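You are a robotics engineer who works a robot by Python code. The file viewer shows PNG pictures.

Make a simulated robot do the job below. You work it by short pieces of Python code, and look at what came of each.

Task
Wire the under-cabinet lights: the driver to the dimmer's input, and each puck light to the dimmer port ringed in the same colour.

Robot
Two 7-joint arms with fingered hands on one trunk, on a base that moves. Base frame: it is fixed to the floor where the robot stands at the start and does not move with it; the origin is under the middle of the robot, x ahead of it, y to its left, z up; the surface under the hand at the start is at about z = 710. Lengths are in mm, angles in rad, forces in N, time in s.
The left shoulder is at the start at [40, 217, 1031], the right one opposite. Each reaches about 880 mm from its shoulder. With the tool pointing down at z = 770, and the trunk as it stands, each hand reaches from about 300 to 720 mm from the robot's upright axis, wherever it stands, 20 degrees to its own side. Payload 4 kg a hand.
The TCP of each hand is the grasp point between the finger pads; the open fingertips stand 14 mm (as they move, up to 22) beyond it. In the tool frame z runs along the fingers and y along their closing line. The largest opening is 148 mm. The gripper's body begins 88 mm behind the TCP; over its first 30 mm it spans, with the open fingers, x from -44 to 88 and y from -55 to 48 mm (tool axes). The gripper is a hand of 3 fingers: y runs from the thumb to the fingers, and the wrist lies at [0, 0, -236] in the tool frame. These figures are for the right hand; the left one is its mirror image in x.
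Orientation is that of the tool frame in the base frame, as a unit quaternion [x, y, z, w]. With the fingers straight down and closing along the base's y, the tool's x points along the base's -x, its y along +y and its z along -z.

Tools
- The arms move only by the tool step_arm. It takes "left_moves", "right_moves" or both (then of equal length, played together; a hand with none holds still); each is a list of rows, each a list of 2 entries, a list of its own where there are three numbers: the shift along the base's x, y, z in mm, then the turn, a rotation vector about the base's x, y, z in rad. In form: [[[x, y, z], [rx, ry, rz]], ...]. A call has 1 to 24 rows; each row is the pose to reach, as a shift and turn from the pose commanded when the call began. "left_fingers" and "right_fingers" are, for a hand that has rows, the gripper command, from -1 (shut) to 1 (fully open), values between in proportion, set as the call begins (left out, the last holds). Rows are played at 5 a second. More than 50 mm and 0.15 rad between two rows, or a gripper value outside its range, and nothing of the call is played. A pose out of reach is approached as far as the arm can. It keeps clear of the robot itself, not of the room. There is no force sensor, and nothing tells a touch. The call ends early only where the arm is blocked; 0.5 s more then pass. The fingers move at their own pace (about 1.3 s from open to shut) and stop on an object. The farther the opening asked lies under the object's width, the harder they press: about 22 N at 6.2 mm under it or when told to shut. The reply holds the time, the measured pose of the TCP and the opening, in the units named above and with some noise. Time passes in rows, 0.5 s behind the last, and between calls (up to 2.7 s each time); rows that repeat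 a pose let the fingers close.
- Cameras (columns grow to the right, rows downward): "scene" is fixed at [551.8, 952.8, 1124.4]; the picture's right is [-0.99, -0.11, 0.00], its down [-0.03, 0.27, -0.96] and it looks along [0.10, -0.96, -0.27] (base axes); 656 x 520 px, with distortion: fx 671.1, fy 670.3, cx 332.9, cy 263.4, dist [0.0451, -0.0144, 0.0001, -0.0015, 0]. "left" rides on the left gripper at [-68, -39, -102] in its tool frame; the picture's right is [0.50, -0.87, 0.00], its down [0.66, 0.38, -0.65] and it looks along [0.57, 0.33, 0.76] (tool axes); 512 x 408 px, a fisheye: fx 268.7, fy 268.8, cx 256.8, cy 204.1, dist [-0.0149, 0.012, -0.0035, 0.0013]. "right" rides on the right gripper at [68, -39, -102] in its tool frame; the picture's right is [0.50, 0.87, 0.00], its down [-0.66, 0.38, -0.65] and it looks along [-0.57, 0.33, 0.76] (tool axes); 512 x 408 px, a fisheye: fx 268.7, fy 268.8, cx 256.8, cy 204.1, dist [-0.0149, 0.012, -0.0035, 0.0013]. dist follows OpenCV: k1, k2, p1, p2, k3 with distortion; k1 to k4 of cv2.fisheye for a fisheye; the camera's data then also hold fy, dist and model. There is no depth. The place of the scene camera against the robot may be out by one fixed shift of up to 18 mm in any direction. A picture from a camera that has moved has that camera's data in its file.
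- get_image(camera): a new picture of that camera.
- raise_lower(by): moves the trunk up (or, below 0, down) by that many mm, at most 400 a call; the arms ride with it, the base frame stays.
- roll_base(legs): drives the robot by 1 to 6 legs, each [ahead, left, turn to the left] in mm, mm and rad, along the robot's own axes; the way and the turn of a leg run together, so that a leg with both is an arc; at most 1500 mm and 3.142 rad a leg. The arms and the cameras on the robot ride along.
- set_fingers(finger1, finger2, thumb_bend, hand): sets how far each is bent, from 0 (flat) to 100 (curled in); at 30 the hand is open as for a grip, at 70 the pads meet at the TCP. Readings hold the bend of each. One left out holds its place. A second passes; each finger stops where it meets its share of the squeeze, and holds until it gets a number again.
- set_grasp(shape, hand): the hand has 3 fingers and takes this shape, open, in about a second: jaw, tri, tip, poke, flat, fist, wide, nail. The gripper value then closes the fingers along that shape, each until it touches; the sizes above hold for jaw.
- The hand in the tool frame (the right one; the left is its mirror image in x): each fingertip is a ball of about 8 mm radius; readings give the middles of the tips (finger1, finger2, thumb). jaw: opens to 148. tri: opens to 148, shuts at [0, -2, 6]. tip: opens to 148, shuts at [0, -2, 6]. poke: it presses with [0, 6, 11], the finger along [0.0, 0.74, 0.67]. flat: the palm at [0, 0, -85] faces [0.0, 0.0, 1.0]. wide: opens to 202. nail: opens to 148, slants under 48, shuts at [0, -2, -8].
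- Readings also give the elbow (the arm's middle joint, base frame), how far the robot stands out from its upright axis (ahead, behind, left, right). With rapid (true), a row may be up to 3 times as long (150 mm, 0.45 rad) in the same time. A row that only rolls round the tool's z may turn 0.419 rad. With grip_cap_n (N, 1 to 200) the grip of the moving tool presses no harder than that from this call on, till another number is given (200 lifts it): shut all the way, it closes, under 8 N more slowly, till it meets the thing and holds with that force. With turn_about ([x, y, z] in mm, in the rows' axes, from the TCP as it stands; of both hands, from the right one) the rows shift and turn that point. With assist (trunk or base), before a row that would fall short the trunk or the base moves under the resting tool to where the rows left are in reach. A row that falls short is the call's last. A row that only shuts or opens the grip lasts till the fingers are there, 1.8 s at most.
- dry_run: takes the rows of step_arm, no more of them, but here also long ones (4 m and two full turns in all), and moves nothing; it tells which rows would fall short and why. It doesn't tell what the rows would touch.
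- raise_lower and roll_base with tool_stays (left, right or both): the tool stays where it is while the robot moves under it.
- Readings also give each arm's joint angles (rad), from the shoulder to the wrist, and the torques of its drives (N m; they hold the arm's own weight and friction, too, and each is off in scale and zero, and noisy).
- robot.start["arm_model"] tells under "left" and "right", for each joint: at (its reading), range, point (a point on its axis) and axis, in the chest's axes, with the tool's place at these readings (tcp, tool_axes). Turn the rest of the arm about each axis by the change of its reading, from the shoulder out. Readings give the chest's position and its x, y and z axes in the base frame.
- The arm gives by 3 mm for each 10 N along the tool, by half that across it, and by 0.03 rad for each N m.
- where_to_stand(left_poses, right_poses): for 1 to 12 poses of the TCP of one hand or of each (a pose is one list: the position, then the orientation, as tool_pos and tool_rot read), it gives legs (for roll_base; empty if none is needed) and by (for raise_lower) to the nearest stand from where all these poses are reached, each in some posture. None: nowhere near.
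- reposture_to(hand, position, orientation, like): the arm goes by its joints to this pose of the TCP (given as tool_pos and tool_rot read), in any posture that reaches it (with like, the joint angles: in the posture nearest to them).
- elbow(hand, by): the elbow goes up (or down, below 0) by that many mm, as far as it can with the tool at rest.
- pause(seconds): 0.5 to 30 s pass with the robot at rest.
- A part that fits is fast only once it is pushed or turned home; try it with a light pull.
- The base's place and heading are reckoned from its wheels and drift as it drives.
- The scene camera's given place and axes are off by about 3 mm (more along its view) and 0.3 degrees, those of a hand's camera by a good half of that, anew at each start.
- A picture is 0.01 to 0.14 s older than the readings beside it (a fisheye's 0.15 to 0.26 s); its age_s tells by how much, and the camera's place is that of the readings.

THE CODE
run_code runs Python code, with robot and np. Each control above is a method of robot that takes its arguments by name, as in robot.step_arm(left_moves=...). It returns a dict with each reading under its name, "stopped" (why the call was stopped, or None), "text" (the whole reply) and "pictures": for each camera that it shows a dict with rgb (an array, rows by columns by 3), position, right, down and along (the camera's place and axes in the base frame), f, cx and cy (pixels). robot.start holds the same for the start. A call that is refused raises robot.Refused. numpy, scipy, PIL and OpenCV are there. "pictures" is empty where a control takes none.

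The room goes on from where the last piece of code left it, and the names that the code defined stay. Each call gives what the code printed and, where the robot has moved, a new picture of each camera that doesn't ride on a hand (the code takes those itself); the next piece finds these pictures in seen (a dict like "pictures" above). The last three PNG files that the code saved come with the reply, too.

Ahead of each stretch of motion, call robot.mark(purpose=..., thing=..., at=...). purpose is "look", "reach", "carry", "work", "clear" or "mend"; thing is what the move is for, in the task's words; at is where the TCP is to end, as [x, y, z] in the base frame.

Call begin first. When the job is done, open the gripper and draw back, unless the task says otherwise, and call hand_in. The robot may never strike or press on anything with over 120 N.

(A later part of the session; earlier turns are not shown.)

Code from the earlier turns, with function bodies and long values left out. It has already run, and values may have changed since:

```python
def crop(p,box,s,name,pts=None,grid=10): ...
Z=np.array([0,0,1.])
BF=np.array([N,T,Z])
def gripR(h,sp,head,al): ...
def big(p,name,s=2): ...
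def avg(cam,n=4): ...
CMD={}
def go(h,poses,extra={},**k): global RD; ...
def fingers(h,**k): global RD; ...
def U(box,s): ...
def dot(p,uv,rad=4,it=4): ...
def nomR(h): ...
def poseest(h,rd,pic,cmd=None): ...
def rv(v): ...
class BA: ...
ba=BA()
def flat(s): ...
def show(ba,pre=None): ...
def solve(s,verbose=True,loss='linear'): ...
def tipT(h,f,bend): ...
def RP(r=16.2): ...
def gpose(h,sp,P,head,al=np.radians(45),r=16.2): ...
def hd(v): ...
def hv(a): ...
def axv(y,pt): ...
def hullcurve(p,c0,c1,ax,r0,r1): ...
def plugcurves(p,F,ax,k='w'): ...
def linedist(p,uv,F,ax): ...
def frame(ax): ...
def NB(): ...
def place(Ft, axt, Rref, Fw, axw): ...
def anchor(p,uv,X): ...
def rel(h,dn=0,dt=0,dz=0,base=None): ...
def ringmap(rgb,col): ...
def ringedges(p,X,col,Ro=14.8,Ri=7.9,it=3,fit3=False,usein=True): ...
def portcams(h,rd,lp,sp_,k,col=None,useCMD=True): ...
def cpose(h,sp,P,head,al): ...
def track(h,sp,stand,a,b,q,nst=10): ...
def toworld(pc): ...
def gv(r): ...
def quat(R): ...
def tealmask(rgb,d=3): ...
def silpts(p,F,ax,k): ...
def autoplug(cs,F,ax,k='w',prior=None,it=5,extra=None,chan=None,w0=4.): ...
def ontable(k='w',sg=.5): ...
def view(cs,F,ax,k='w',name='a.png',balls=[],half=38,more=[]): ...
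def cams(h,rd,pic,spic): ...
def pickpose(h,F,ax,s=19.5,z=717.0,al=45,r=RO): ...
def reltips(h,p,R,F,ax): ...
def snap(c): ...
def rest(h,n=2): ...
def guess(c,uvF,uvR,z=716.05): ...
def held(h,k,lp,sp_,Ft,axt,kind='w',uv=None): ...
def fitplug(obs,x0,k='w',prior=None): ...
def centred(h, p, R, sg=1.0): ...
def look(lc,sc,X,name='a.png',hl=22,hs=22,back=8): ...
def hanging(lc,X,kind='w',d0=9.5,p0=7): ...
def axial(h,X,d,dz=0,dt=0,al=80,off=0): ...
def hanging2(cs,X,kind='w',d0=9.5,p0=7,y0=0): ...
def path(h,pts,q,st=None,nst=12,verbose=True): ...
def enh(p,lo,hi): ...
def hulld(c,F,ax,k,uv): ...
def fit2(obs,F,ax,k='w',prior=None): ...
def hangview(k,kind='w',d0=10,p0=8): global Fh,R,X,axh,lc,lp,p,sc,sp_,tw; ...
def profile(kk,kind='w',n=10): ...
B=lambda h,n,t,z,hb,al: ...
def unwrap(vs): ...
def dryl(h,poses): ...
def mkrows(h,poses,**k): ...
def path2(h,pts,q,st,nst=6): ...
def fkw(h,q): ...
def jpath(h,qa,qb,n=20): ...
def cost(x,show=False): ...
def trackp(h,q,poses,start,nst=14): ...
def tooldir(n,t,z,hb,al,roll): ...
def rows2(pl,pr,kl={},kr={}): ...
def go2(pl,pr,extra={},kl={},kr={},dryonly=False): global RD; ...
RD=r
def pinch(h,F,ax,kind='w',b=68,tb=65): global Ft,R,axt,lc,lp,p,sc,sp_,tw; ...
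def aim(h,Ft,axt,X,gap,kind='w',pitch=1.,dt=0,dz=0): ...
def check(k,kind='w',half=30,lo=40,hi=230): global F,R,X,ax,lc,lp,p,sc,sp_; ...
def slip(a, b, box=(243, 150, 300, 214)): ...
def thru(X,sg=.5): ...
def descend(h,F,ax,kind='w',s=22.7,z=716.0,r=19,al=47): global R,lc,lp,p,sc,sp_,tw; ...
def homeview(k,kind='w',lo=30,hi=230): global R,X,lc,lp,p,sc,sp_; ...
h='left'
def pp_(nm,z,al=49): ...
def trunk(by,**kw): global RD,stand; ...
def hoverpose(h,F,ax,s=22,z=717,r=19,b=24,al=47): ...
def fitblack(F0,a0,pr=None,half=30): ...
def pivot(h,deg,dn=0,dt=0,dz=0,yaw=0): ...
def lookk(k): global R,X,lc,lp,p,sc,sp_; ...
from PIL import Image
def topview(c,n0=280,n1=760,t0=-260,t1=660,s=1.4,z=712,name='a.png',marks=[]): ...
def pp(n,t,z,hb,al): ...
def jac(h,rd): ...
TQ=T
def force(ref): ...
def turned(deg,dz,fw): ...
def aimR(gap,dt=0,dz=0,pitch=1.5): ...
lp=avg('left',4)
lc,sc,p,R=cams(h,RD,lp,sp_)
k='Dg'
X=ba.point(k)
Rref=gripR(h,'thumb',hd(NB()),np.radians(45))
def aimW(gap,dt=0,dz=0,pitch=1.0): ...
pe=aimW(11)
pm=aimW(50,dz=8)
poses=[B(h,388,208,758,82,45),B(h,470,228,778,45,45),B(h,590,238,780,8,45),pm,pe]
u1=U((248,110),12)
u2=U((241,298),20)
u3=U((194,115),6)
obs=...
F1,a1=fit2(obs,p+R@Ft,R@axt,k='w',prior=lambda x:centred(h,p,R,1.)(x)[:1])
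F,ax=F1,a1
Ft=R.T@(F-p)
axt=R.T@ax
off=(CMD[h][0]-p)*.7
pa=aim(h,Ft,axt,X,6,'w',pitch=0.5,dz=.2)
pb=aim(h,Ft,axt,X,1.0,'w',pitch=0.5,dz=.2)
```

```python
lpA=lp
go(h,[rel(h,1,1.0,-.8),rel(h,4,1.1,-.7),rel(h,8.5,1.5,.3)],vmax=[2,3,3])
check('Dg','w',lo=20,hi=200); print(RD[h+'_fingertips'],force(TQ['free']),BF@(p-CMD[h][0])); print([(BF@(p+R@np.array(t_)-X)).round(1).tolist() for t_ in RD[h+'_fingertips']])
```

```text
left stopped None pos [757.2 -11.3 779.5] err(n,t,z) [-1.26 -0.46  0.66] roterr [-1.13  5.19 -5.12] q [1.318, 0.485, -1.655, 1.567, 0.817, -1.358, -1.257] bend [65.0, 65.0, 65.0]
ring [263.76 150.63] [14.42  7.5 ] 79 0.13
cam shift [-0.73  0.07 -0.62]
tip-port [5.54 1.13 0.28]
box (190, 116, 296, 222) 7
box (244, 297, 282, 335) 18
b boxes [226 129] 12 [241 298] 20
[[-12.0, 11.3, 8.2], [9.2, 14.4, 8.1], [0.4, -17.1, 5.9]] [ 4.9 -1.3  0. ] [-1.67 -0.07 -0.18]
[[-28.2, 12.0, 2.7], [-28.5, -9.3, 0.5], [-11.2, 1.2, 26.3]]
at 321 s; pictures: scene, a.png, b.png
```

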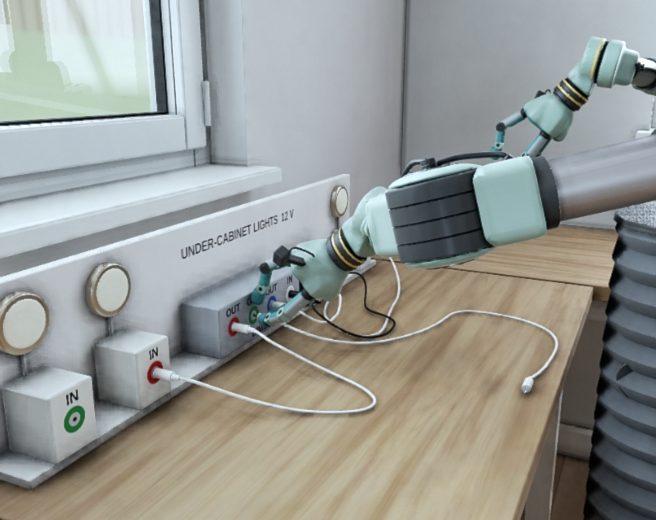

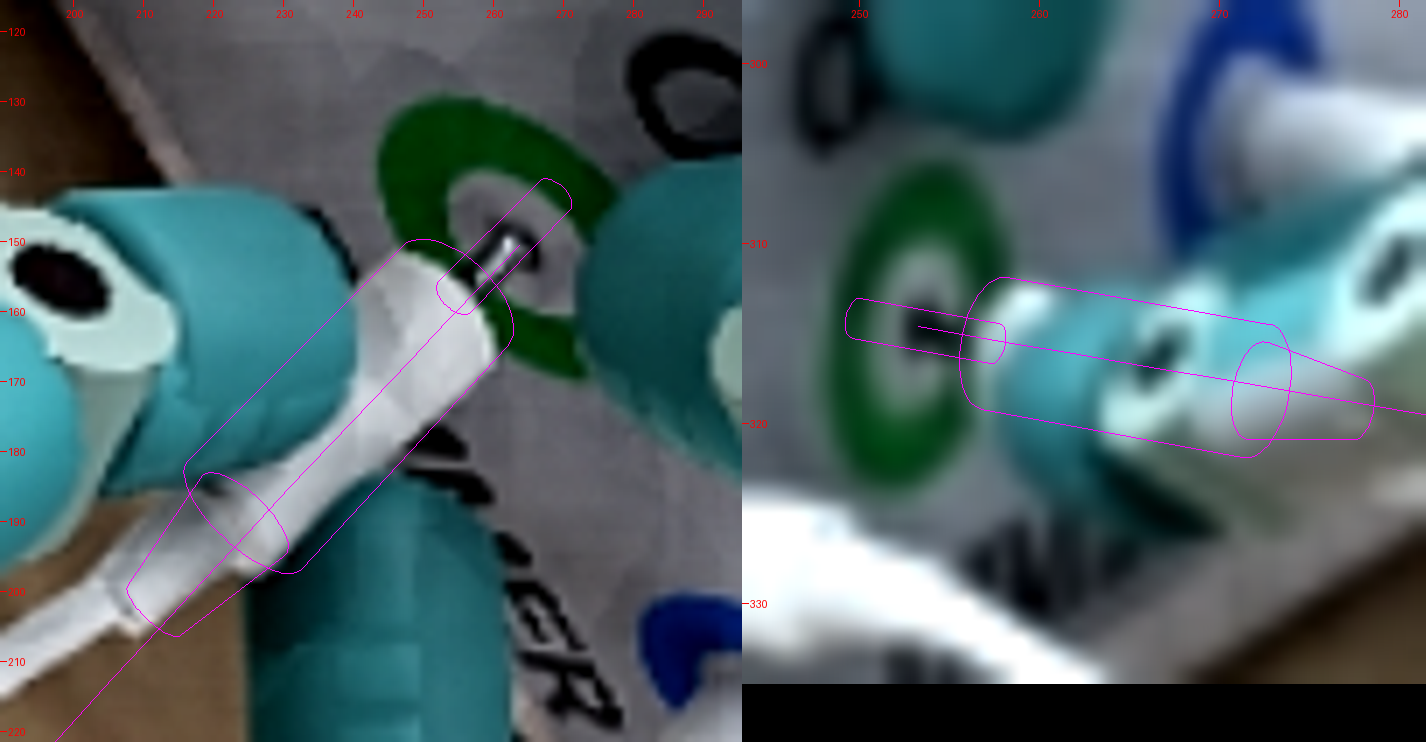

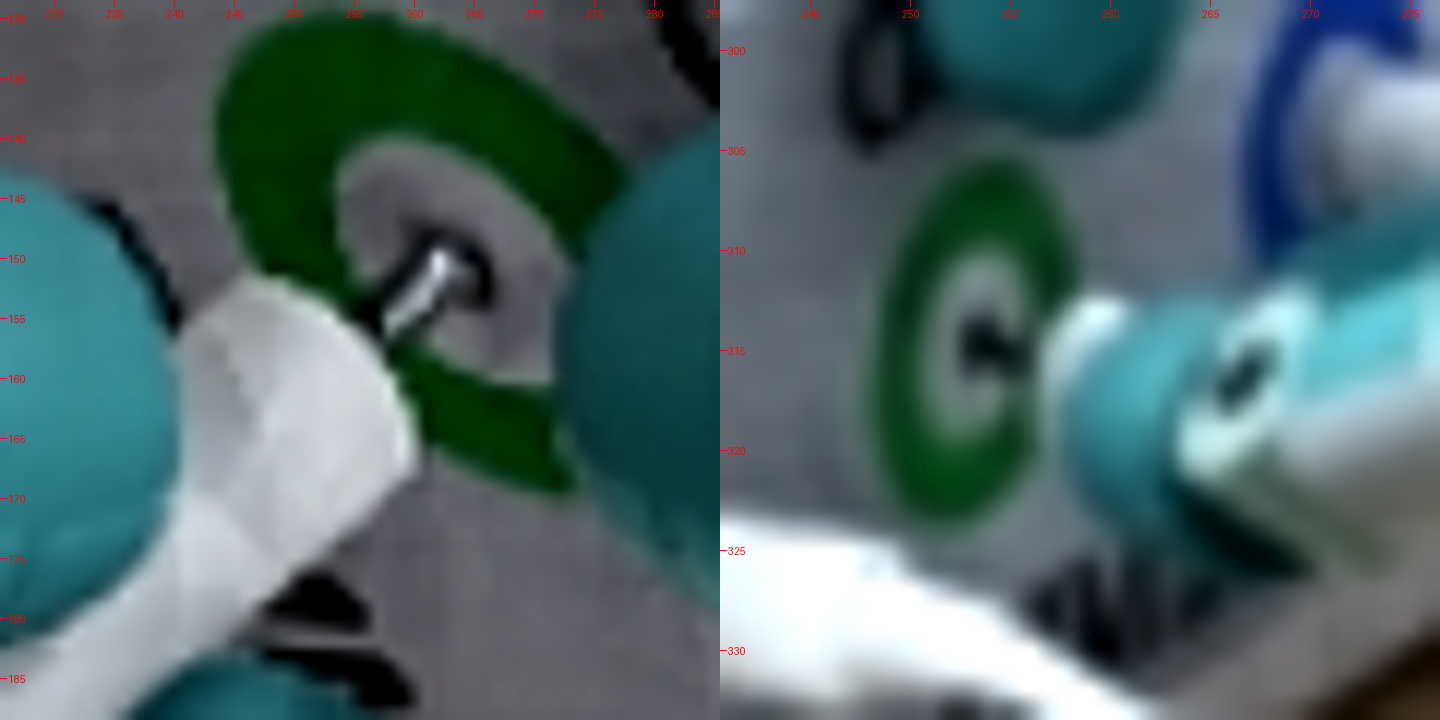

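```python
u1=U((226,129),12); u2=U((241,298),20); u3=U((190,116),7)
obs=[(lc,'sil',np.array(u1(*q)),.4) for q in [(182,328),(243,277),(300,282),(360,325),(412,405),(418,462),(340,535),(255,618)]]+[(lc,'sil',np.array(u3(*q)),.5) for q in [(300,535),(262,573)]]+[(lc,'e',np.array(u3(122,608)),1.)]
obs+=[(sc,'sil',np.array(u2(q[0]-720,q[1])),.4) for q in [(1105,294),(1040,365)]]
F1,a1=fit2(obs,X-NB()*10,NB(),k='w',prior=thru(X,.4))
print('F-port',BF@(F1-X)); tw=reltips(h,p,R,F1,a1); print('pinch pt off axis',BF@(F1-a1*19-X))
view([enh(lc,20,200),enh(sc,20,200)],F1,a1,k='w',half=30,more=[[X-NB()*s_ for s_ in range(0,70,5)]])
```

```text
F [733.98 241.12 761.86] yawB -4.3 pitch 0.4 sd [0.57 0.57 0.58] [1.63 2.99] res [-0.9 -1.   1.   1.1  0.  -0.5 -0.3  1.1  0.4  1.1 -1.2 -0.4  0.3  0.2
  0.2  0.5  0. ]
F-port [-10.39   1.02  -0.07]
tips rel [[-18.6, 9.6, 2.9], [-17.3, -11.7, 0.7], [-0.6, 0.1, 26.4]]
pinch pt off axis [-29.33   2.46  -0.22]
box (186, 116, 294, 224) 6
box (244, 298, 282, 336) 18
at 321 s; pictures: a.png
```

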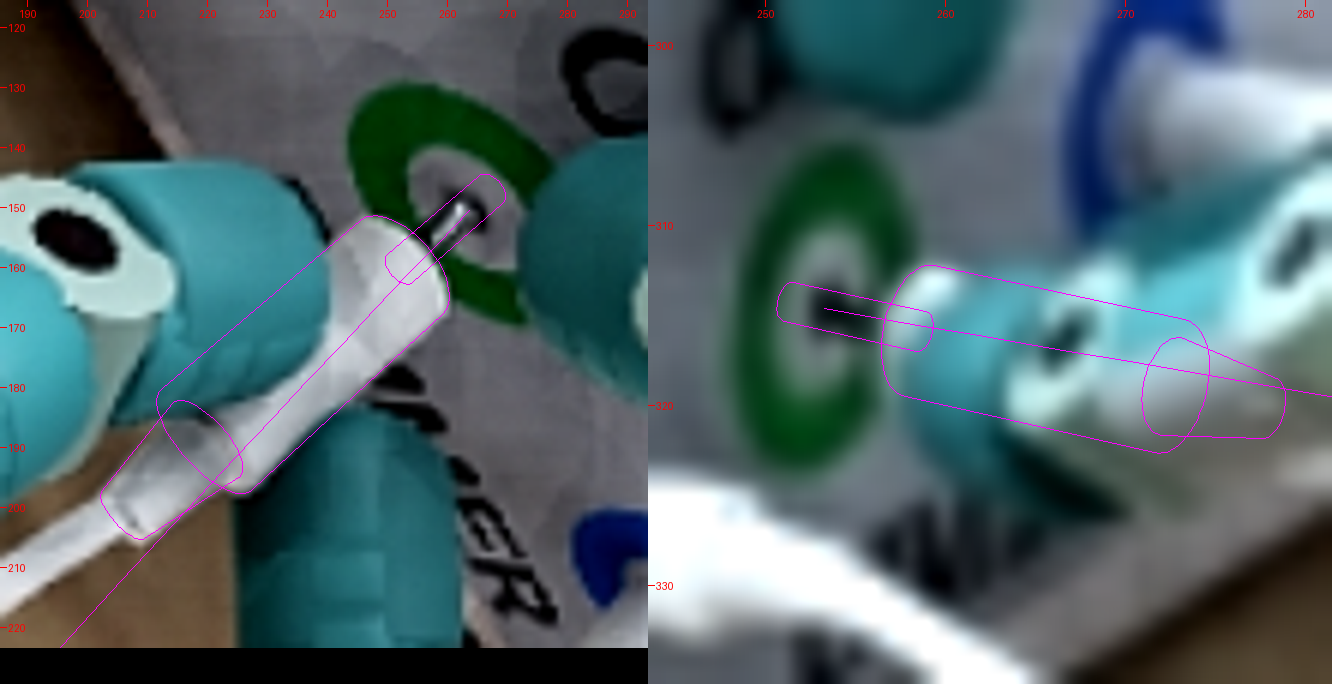

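```python
lpA=lp
go(h,[pivot(h,2,dn=.7,dt=-1.7,dz=.6),pivot(h,4,dn=3,dt=-1.6,dz=1.0)],vmax=2,wmax=.04)
check('Dg','w',lo=20,hi=200); print(RD[h+'_fingertips'],force(TQ['free']),BF@(p-CMD[h][0])); print([(BF@(p+R@np.array(t_)-X)).round(1).tolist() for t_ in RD[h+'_fingertips']])
view([enh(lc,20,200),enh(sc,20,200)],X-NB()*9.5,NB(),k='w',half=30,more=[[X-NB()*s_ for s_ in range(0,70,5)]])
```

```text
left stopped None pos [758.7 -14.7 780.9] err(n,t,z) [-0.66 -1.57  0.97] roterr [-2.67  3.52 -3.55] q [1.29, 0.487, -1.653, 1.583, 0.709, -1.365, -1.203] bend [66.0, 67.0, 65.0]
ring [254.43 153.36] [14.49  7.5 ] 97 0.17
cam shift [ 0.16  0.66 -0.23]
tip-port [ 9.75 -0.29  4.06]
box (190, 116, 296, 222) 7
box (242, 295, 280, 333) 18
b boxes [217 132] 12 [241 298] 20
[[-10.8, 11.3, 7.9], [6.8, 13.1, 7.7], [0.4, -17.1, 5.9]] [ 1.6 -0.7 -1.1] [-0.47  0.07  0.23]
[[-24.3, 9.3, 4.3], [-24.0, -8.3, 3.2], [-8.7, -0.3, 28.9]]
box (180, 121, 288, 229) 6
box (245, 297, 283, 335) 18
at 322 s; pictures: scene, b.png, a.png
```

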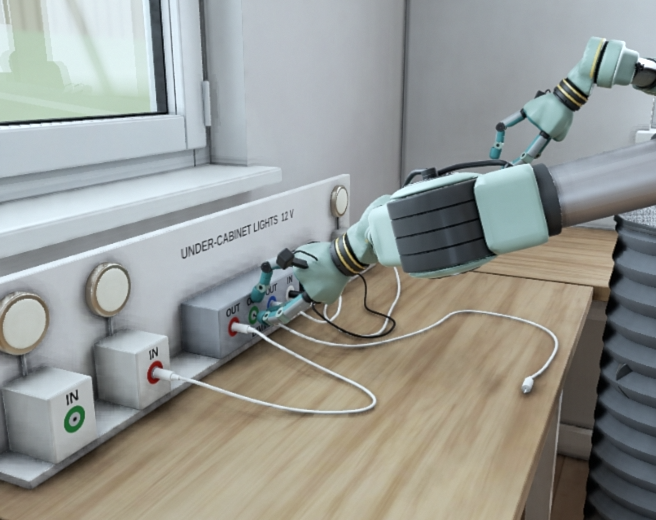

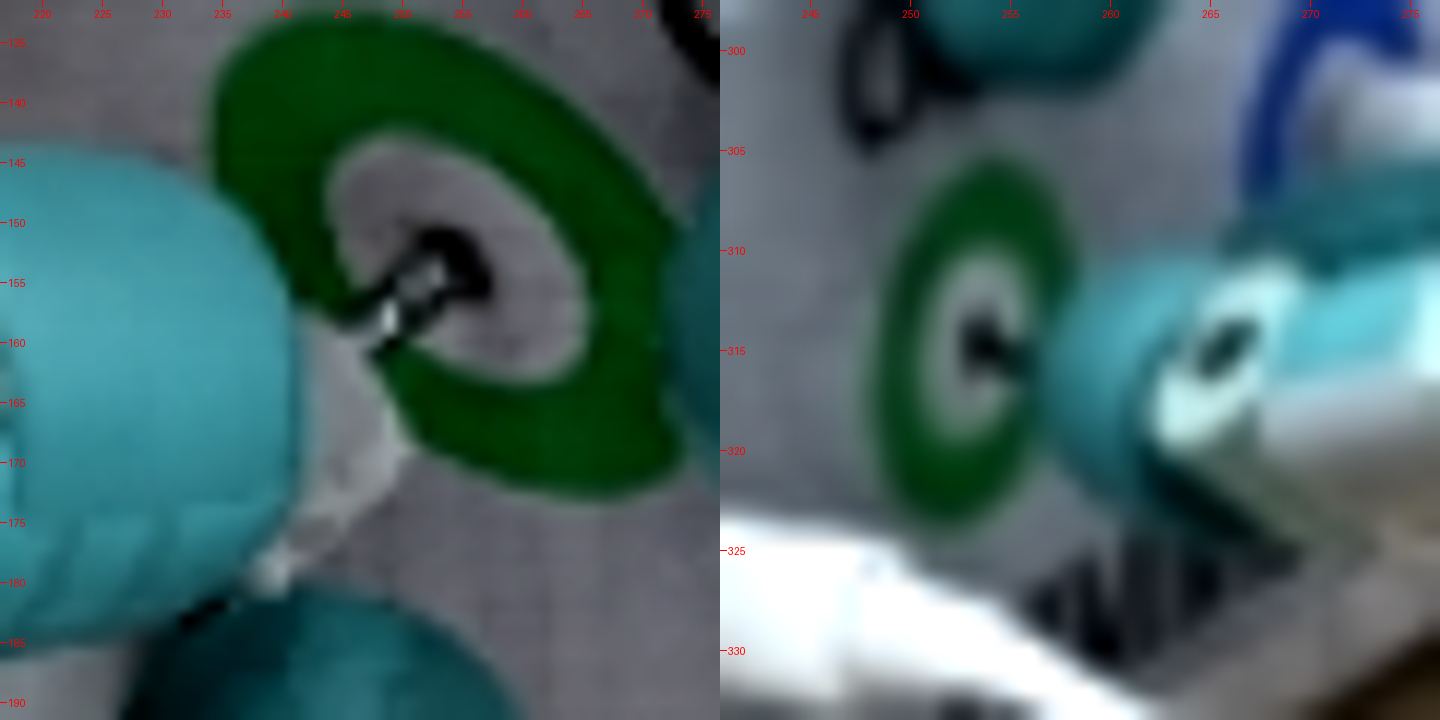

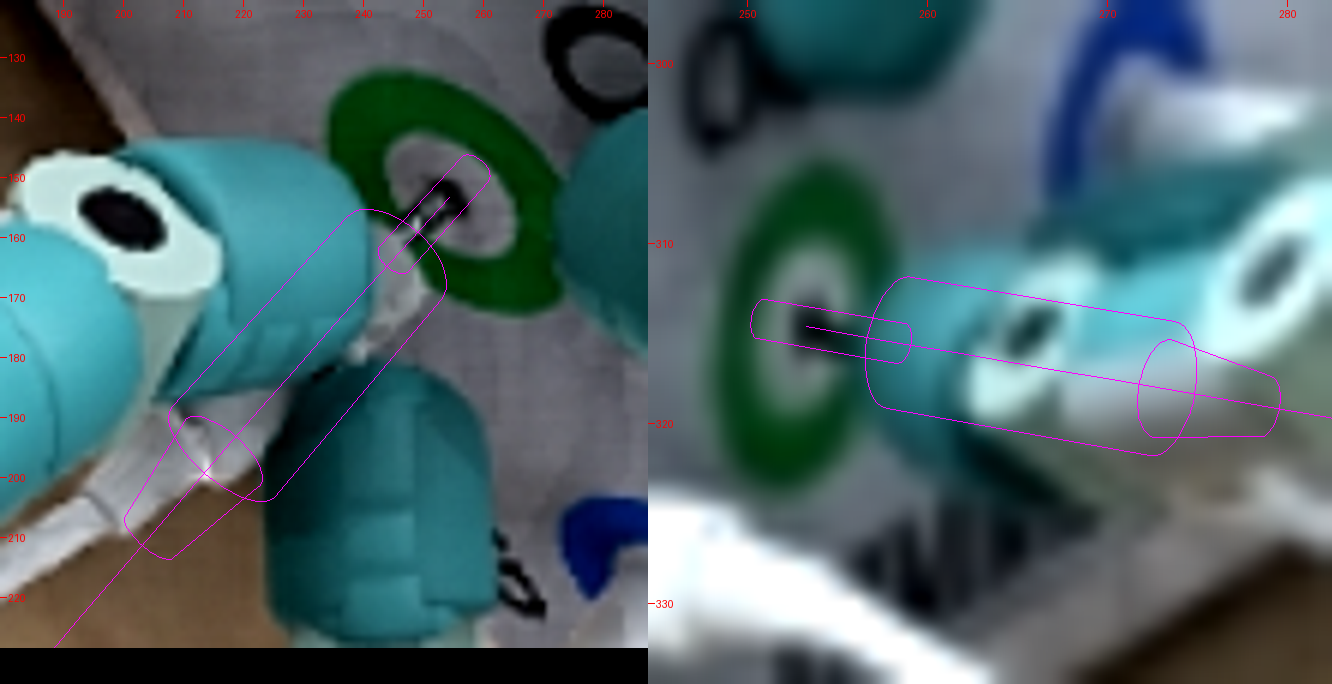

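```python
lp=avg('left',8); sp_=avg('scene',12); lc,sc,p,R,X=portcams(h,RD,lp,sp_,'Dg')
i1=crop(enh(lc,30,200),(185,140,265,220),9,None,grid=5); i2=crop(enh(sc,20,220),(245,300,305,345),12,None,grid=5)
W=Image.new('RGB',(1440,720)); W.paste(i1,(0,0)); W.paste(i2,(720,0)); W.save('b.png')
Fh,axh=hanging2([lc],X,'w',d0=10.5,p0=12); print(BF@(Fh-X)); tw=reltips(h,p,R,Fh,axh)
view([enh(lc,20,200),enh(sc,20,200)],Fh,axh,k='w',half=30,balls=tw)
```

```text
ring [254.43 153.35] [14.5  7.5] 96 0.17
cam shift [ 0.16  0.66 -0.23]
F [735.56 239.89 759.88] yawB 1.2 pitch 13.2 sd [0.38 0.46 0.46] [1.95 3.3 ] n [8] rms 0.37
pin out 9.042545255315755
[-8.81 -0.21 -2.05]
tips rel [[-13.4, 9.9, 9.7], [-13.8, -7.8, 8.6], [7.1, -0.1, 30.1]]
box (177, 121, 283, 227) 7
box (244, 299, 282, 337) 18
at 322 s; pictures: b.png, a.png
```

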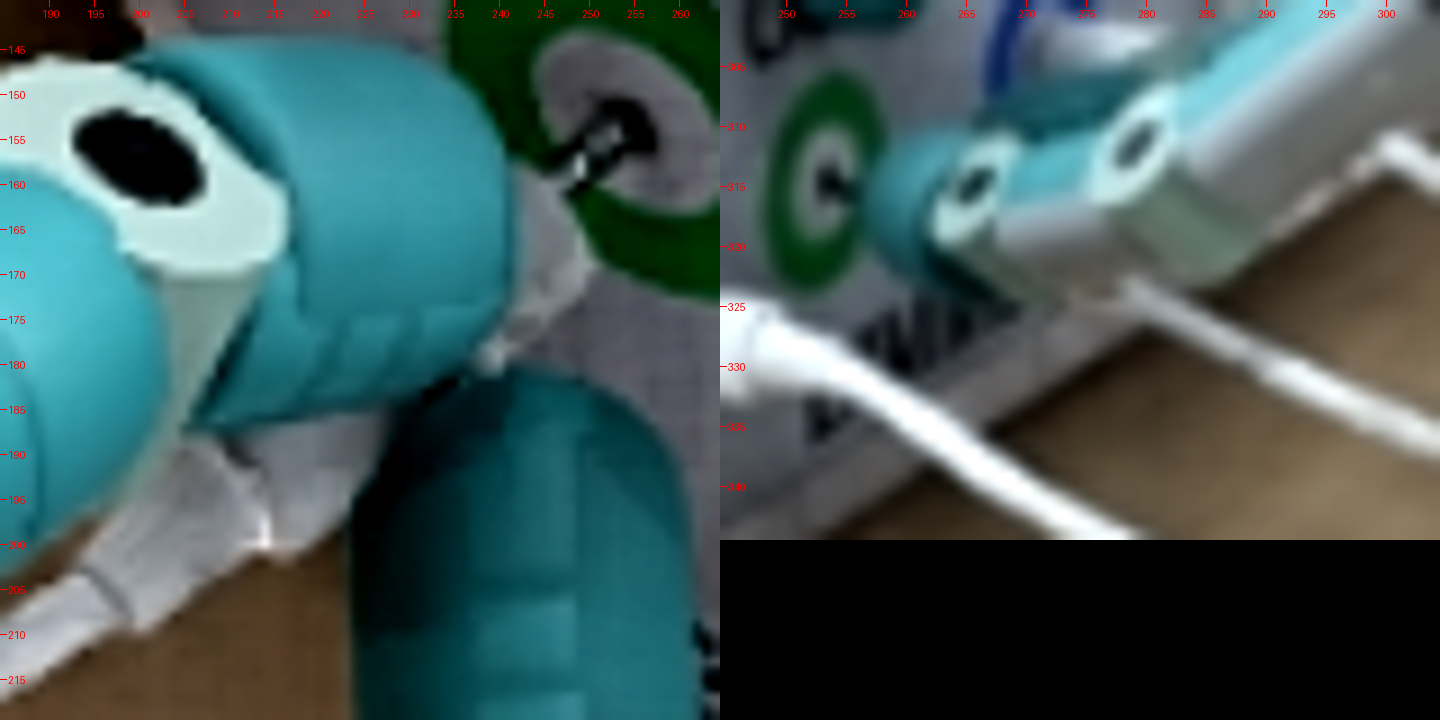

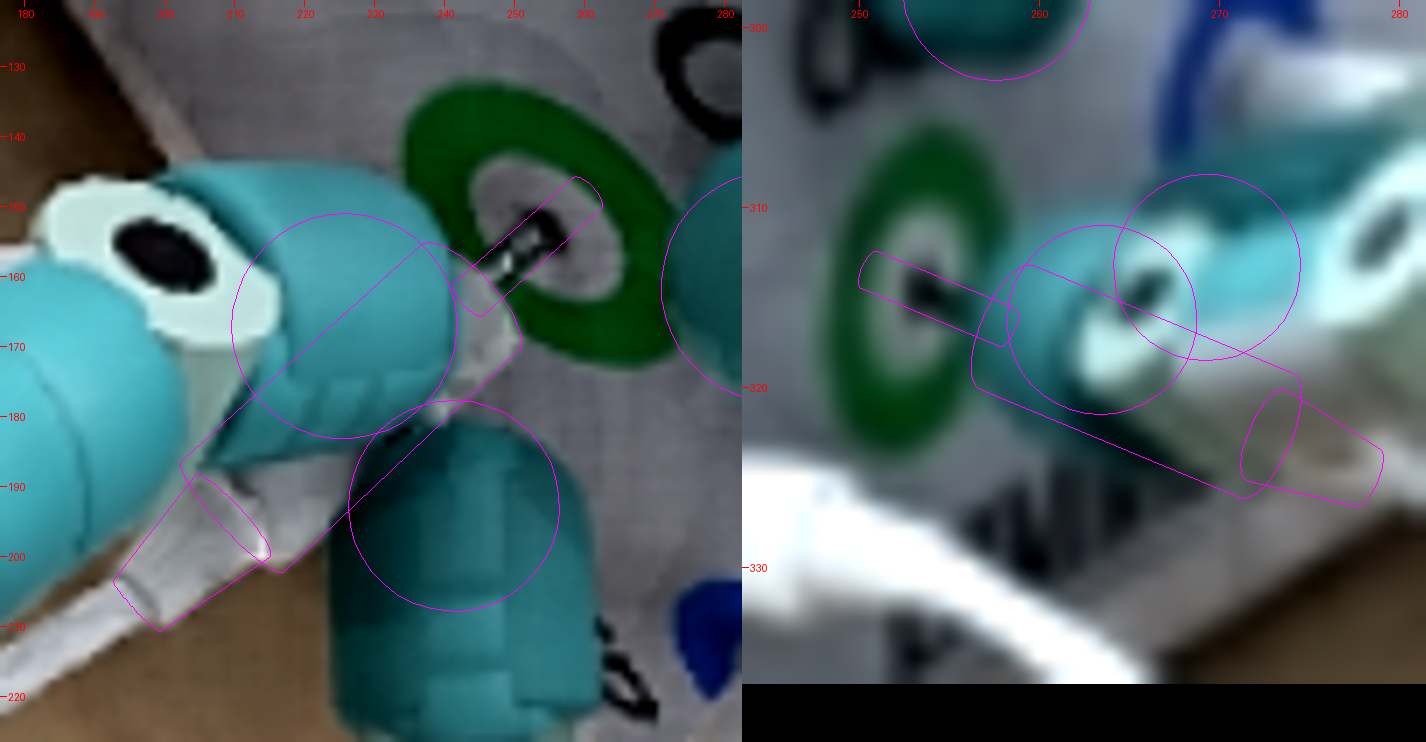

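```python
fingers(h,finger1=62,finger2=62,thumb_bend=65)
hangview('Dg','w',d0=9.6,p0=9); big(lp,'b.png')
```

```text
[63.0, 63.0, 65.0] [[-16.3, 13.8, 7.8], [13.1, 17.5, 7.0], [0.4, -17.1, 5.9]] None
ring [254.03 153.95] [14.73  7.64] 96 0.16
cam shift [0.99 0.76 0.41]
F [733.91 240.6  761.49] yawB -2.8 pitch 2.3 sd [0.34 0.36 0.35] [1.12 1.69] n [19, 3] rms 0.51
pin out 10.474838542983488
tips rel [[-16.1, 13.6, 3.6], [-15.1, -15.9, 1.4], [3.1, -0.5, 29.5]]
relief end [-46.38   2.26  -1.86] tips [[-26.0, 14.9, 2.5], [-26.3, -14.7, 0.3], [-8.5, -0.1, 29.1]]
box (155, 99, 307, 251) 5
box (238, 291, 290, 343) 13
at 323 s; pictures: scene, a.png, b.png
```

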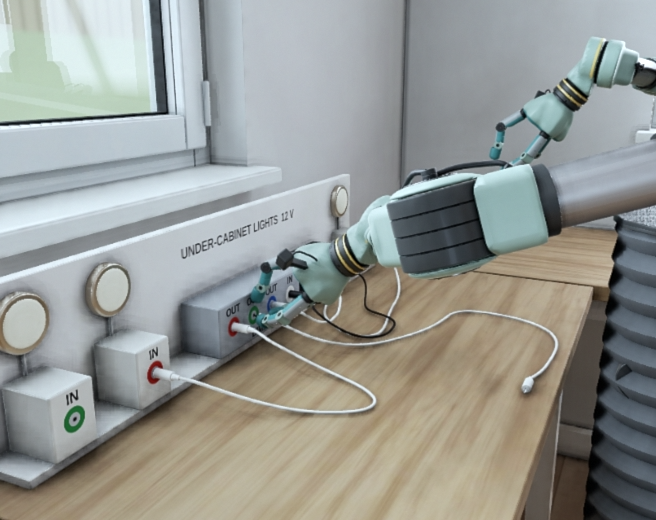

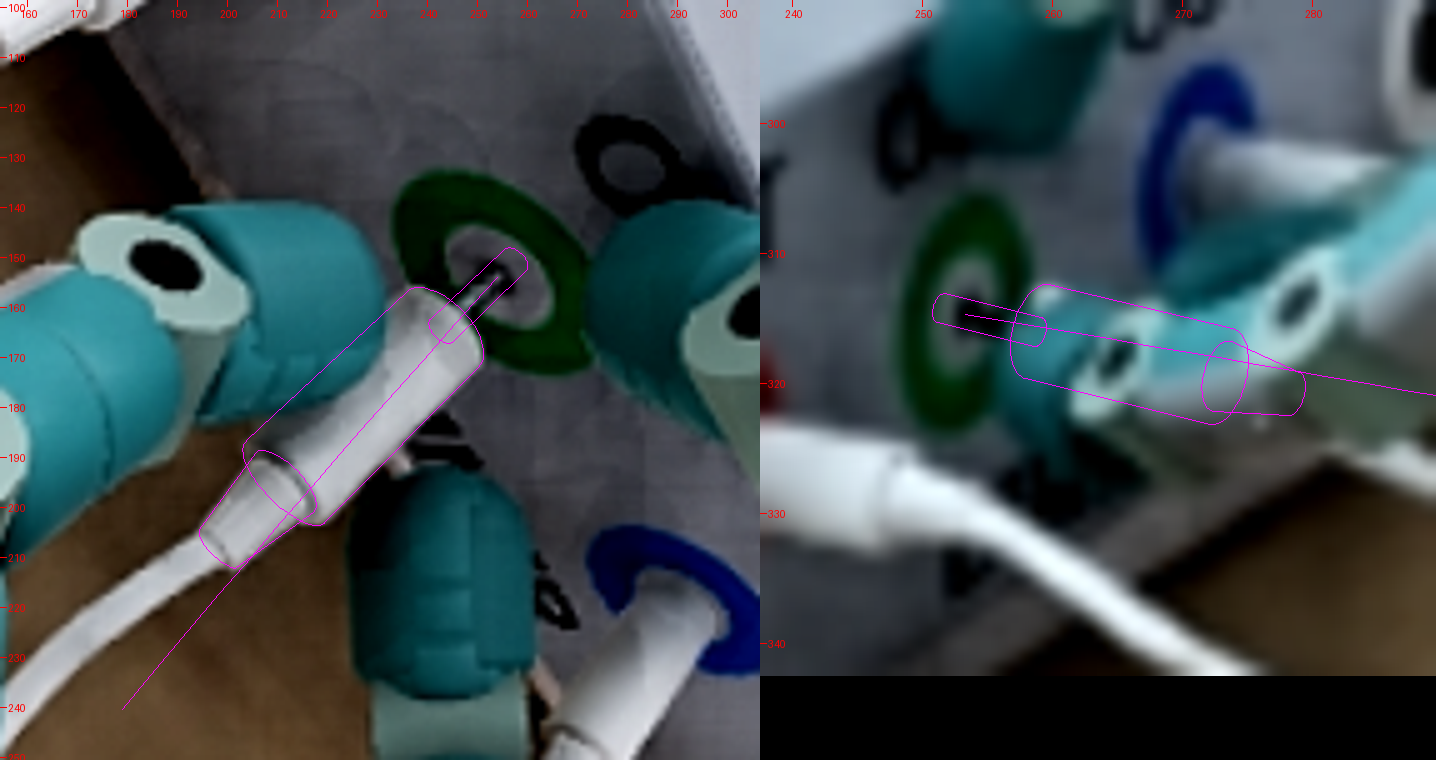

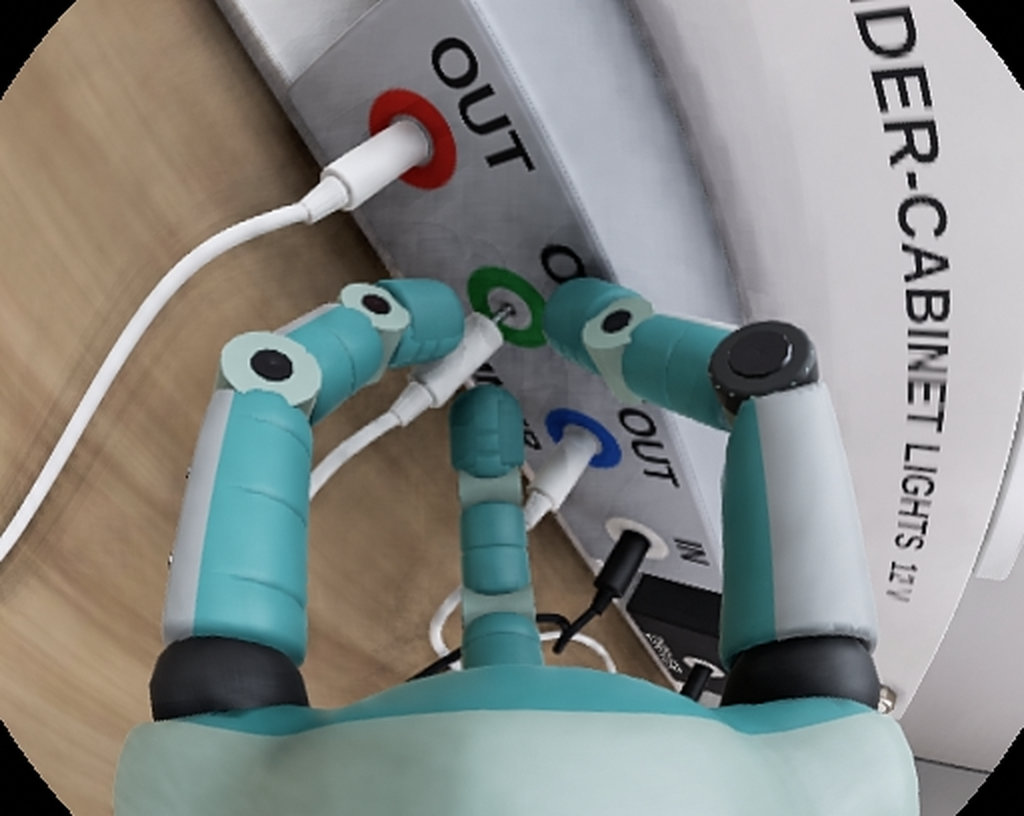

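```python
fingers(h,finger1=60.5,finger2=60.5,thumb_bend=65.5)
hangview('Dg','w',d0=10.3,p0=5)
```

```text
[60.0, 60.0, 66.0] [[-22.3, 12.9, 5.9], [23.3, 13.6, 5.3], [0.4, -17.1, 5.9]] None
ring [254.21 153.78] [14.48  7.52] 114 0.17
cam shift [ 0.01  0.58 -0.32]
F [733.74 240.75 761.55] yawB -3.2 pitch 1.4 sd [0.47 0.47 0.48] [1.22 2.34] n [30, 1] rms 0.46
pin out 10.652983004043875
tips rel [[-17.8, 19.0, 4.7], [-12.4, -26.3, 5.0], [3.0, -0.8, 29.1]]
relief end [-46.56   2.66  -1.28] tips [[-27.4, 20.6, 3.9], [-24.5, -24.9, 4.3], [-8.5, -0.2, 28.8]]
box (155, 99, 307, 251) 5
box (238, 291, 290, 343) 13
at 325 s; pictures: scene, a.png
```

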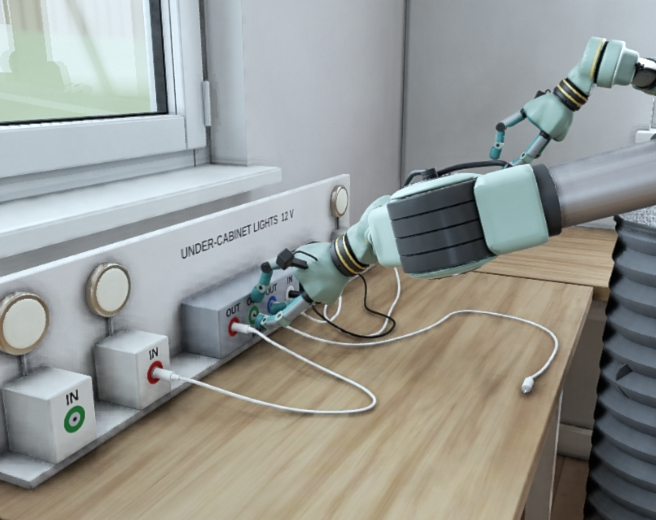

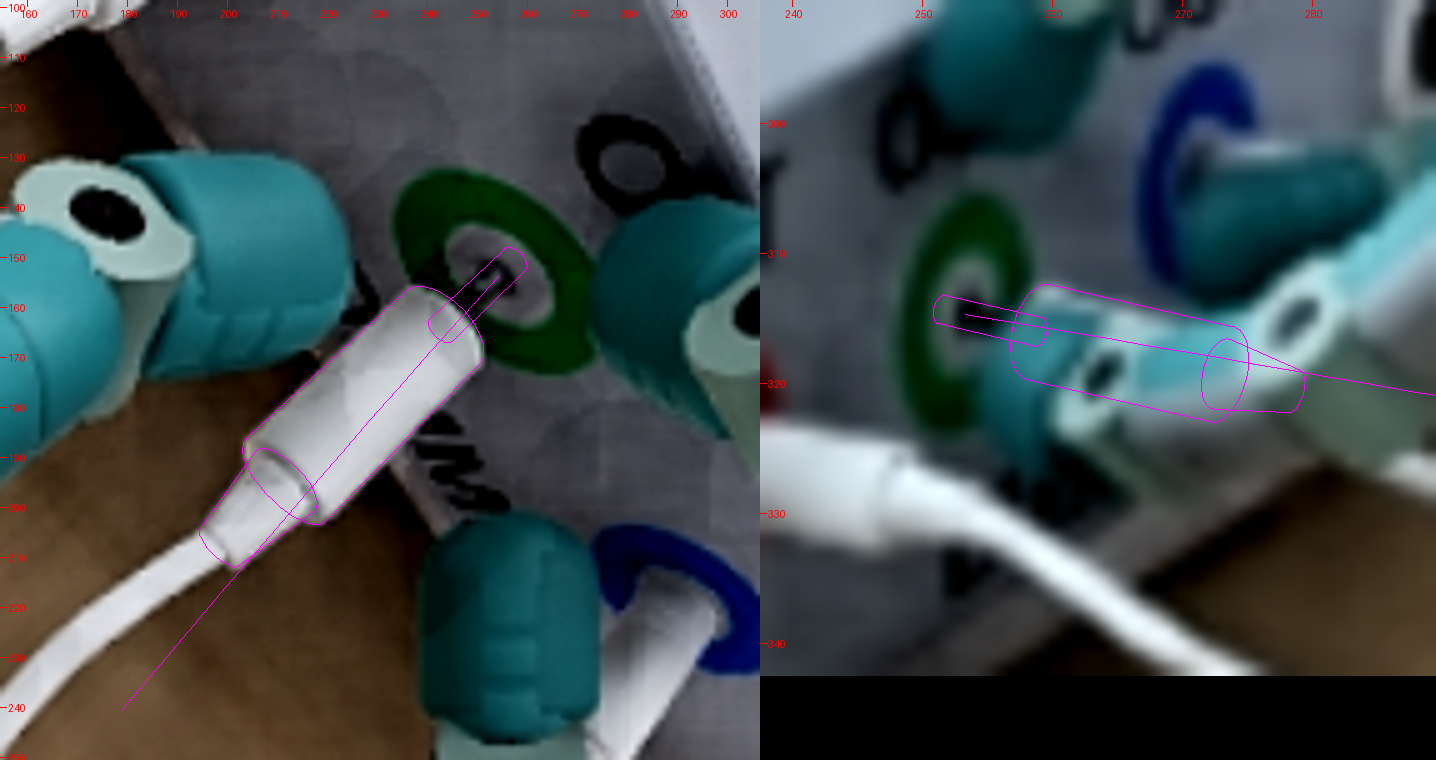

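```python
poses=[axial(h,X,33,8,dt=1,al=58),axial(h,X,43,0,dt=1.5,al=68),axial(h,X,45,-5.5,dt=1.5,al=78)]
print([(BF@(q_[0]-CMD[h][0])).round(1) for q_ in poses]); dryl(h,poses+[axial(h,X,24.5,-2.4,al=81)])
robot.mark(purpose='work',thing='white lead plug, fingertips behind its shoulder to push it home',at=[float(v) for v in poses[-1][0]])
go(h,poses,vmax=8,wmax=.09)
hangview('Dg','w',d0=10.5,p0=4); big(lp,'b.png'); print(BF@(p-CMD[h][0]))
```

```text
[array([-15.2,   2.2,  -6.8]), array([-25.7,   2.7, -15.8]), array([-28. ,   2.7, -22.3])]
every row is in reach
left stopped None pos [734.5  -1.9 758.4] err(n,t,z) [ 0.25 -0.16  0.73] roterr [ 3.64  3.54 -0.3 ] q [1.044, 0.538, -1.674, 1.642, -0.009, -1.388, -0.918] bend [60.0, 60.0, 65.0]
ring [277.25 129.29] [14.63  7.58] 84 0.22
cam shift [0.38 0.48 0.4 ]
F [734.45 240.33 761.23] yawB -2.0 pitch 8.0 sd [0.5  0.41 0.3 ] [0.84 1.14] n [20, 17] rms 0.91
pin out 9.91660493108288
tips rel [[-40.6, 22.7, -10.8], [-39.8, -22.9, -11.6], [-29.5, 0.2, 17.2]]
relief end [-45.54   1.45  -5.71] tips [[-47.8, 24.3, -17.0], [-48.5, -21.3, -17.7], [-41.5, 1.5, 12.3]]
box (199, 77, 339, 217) 5
box (238, 291, 290, 343) 13
[0.02 0.57 1.03]
at 327 s; pictures: scene, a.png, b.png
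```

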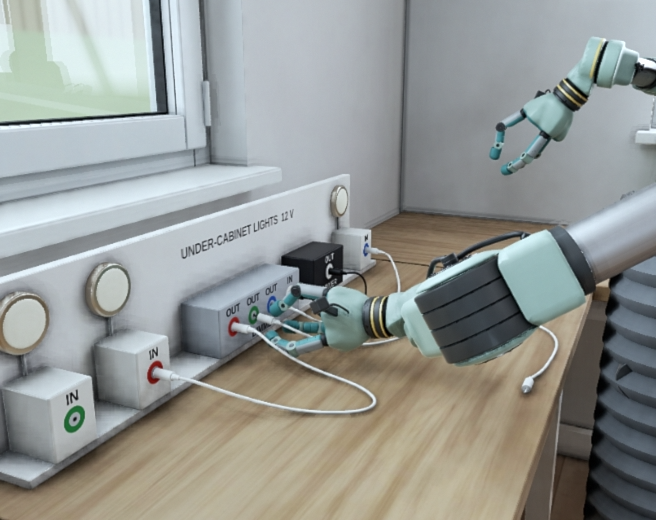

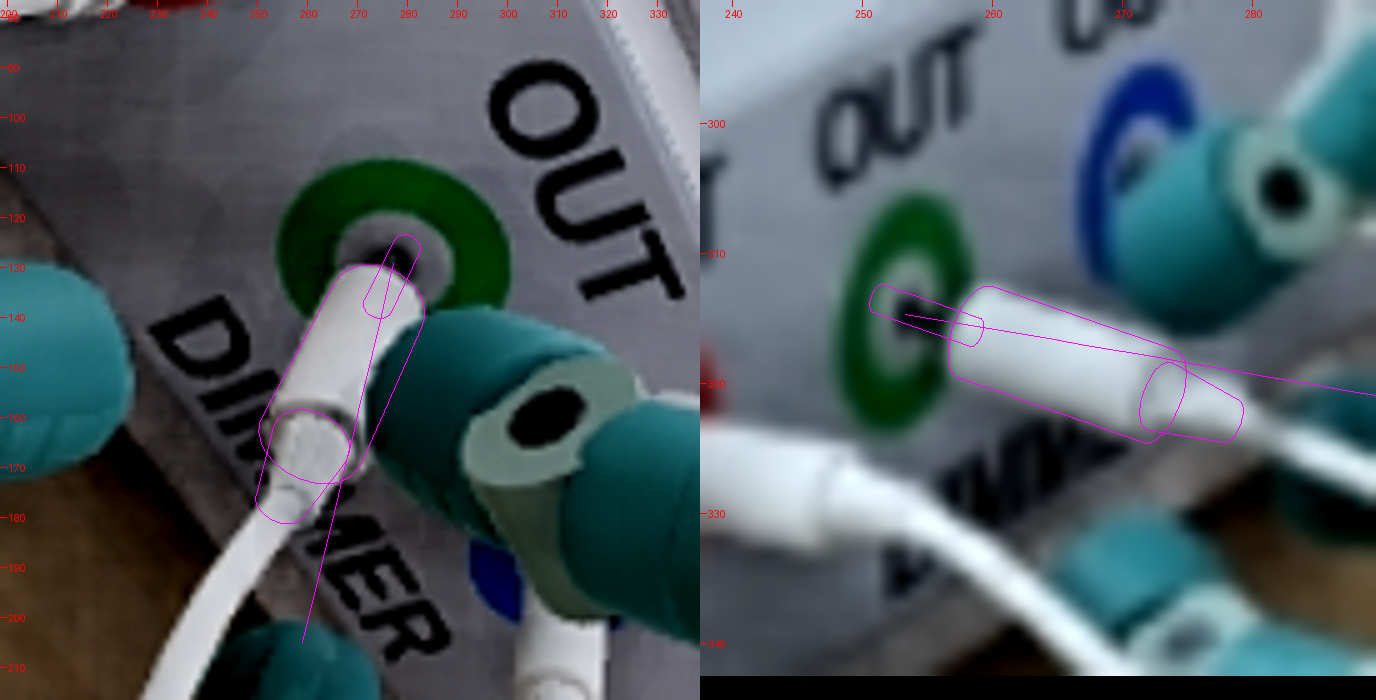

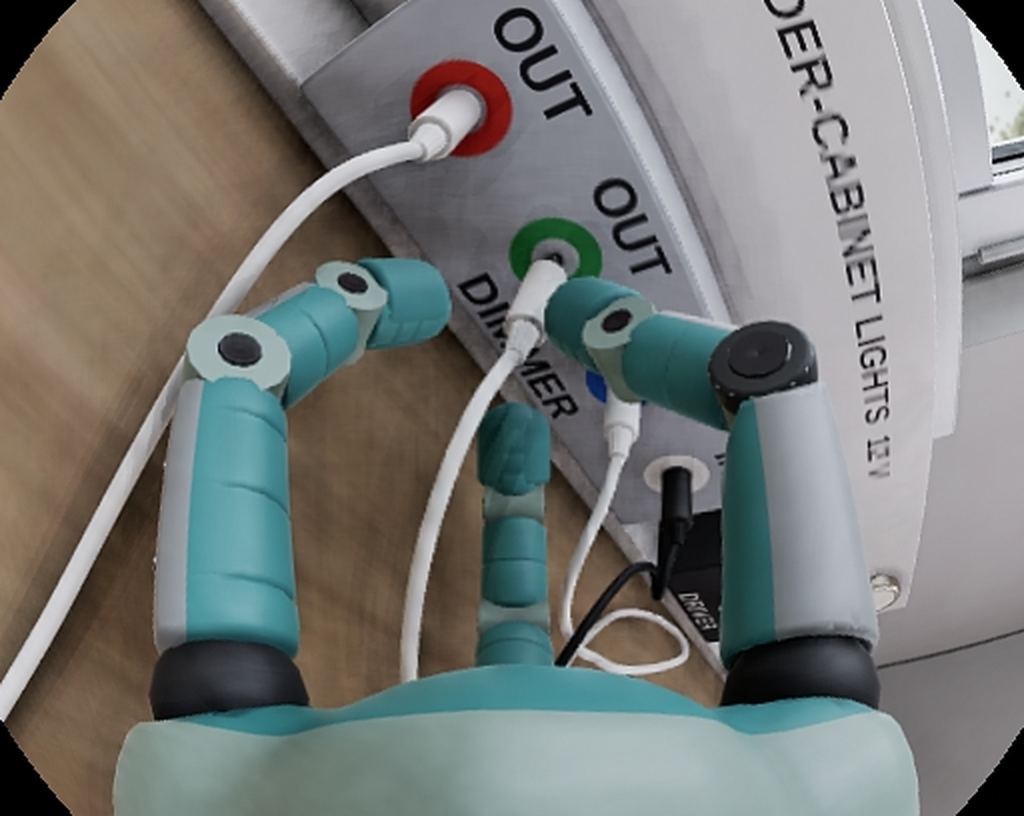

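```python
go(h,[axial(h,X,46,-8.3,dt=1.0,al=78)],vmax=5)
fingers(h,finger1=70,finger2=70,thumb_bend=67.6)
hangview('Dg','w',d0=10,p0=7); print(BF@(p-CMD[h][0]))
```

```text
left stopped None pos [732.3  -2.2 755.9] err(n,t,z) [-0.73 -0.66  1.03] roterr [ 3.64  3.54 -0.3 ] q [1.037, 0.534, -1.674, 1.637, -0.016, -1.388, -0.915] bend [60.0, 60.0, 65.0]
[68.0, 69.0, 67.0] [[-9.0, 4.5, 7.3], [7.9, 4.3, 5.3], [-0.3, -14.0, 5.8]] None
ring [281.24 125.44] [14.59  7.57] 79 0.26
cam shift [0.34 0.41 0.42]
F [734.22 240.4  760.84] yawB -2.3 pitch 6.1 sd [0.47 0.4  0.19] [0.72 0.89] n [18, 16] rms 0.56
pin out 10.204315200289868
tips rel [[-37.0, 8.2, -7.4], [-38.1, -8.8, -6.7], [-32.3, -0.4, 10.6]]
relief end [-45.91   1.77  -4.91] tips [[-45.8, 10.0, -12.3], [-47.6, -6.9, -11.8], [-43.4, 1.2, 6.0]]
box (203, 73, 343, 213) 5
box (238, 292, 290, 344) 13
[-0.08  0.08  0.61]
at 329 s; pictures: scene, a.png
```

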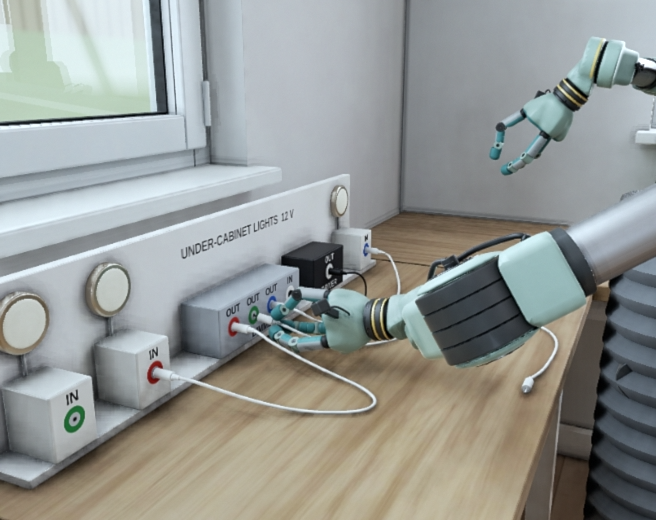

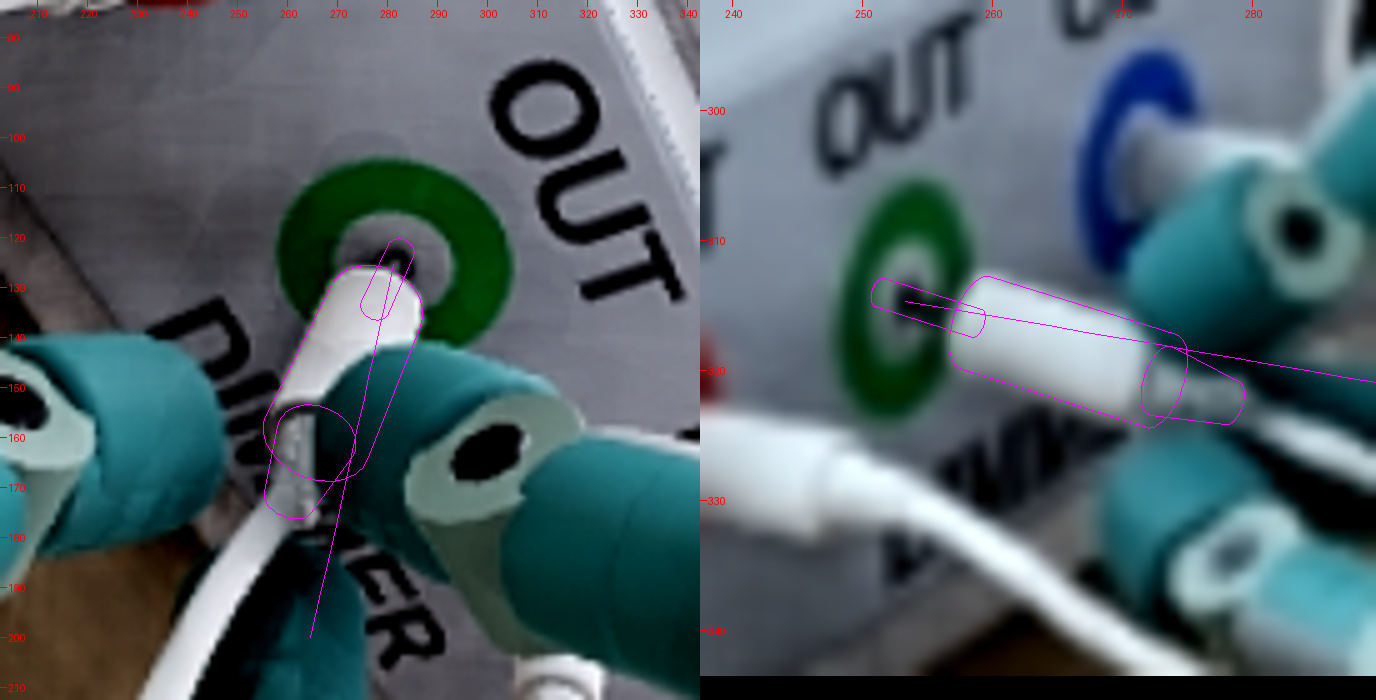

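```python
lp=avg('left',4); sp_=avg('scene',10); lc,sc,p,R,X=portcams(h,RD,lp,sp_,'Dg')
tw=[p+R@np.array(x) for x in RD[h+'_fingertips']]
view([lc,sc],Fh,axh,k='w',half=60,balls=tw); big(lp,'b.png'); print(RD['text'][:700])
```

```text
ring [281.24 125.45] [14.59  7.57] 83 0.25
cam shift [0.34 0.41 0.42]
box (173, 43, 373, 243) 4
box (226, 280, 302, 356) 9
t: 329.3
left_tool_pos: [732.3, -2.2, 756.1]
left_tool_rot: [-0.45, 0.635, -0.511, 0.365]
left_gripper_width: 5.5
left_shape: fingers
left_bend: [68.0, 69.0, 67.0]
left_fingertips: [[-9.0, 4.5, 7.3], [7.9, 4.3, 5.3], [-0.3, -14.0, 5.8]]
left_joint angles: [1.037, 0.534, -1.674, 1.639, -0.016, -1.388, -0.915]
left_joint torques: [11.76, 1.56, 8.62, 1.75, -1.09, -0.57, -0.02]
left_elbow: [481.6, 334.3, 906.6]
right_tool_pos: [363.0, -392.0, 958.6]
right_tool_rot: [-0.545, 0.766, -0.279, 0.196]
right_gripper_width: 28.4
right_shape: jaw
right_bend: [62.0, 63.0, 62.0]
right_fingertips: [[19.4, 10.8, 6.3], [-19.0, 11.0, 6.1], [0.7, -21.6, 5.7]]
right_joint angles: [1.778, 1.388, -1.529, 2.421, 1.
at 329 s; pictures: a.png, b.png
```

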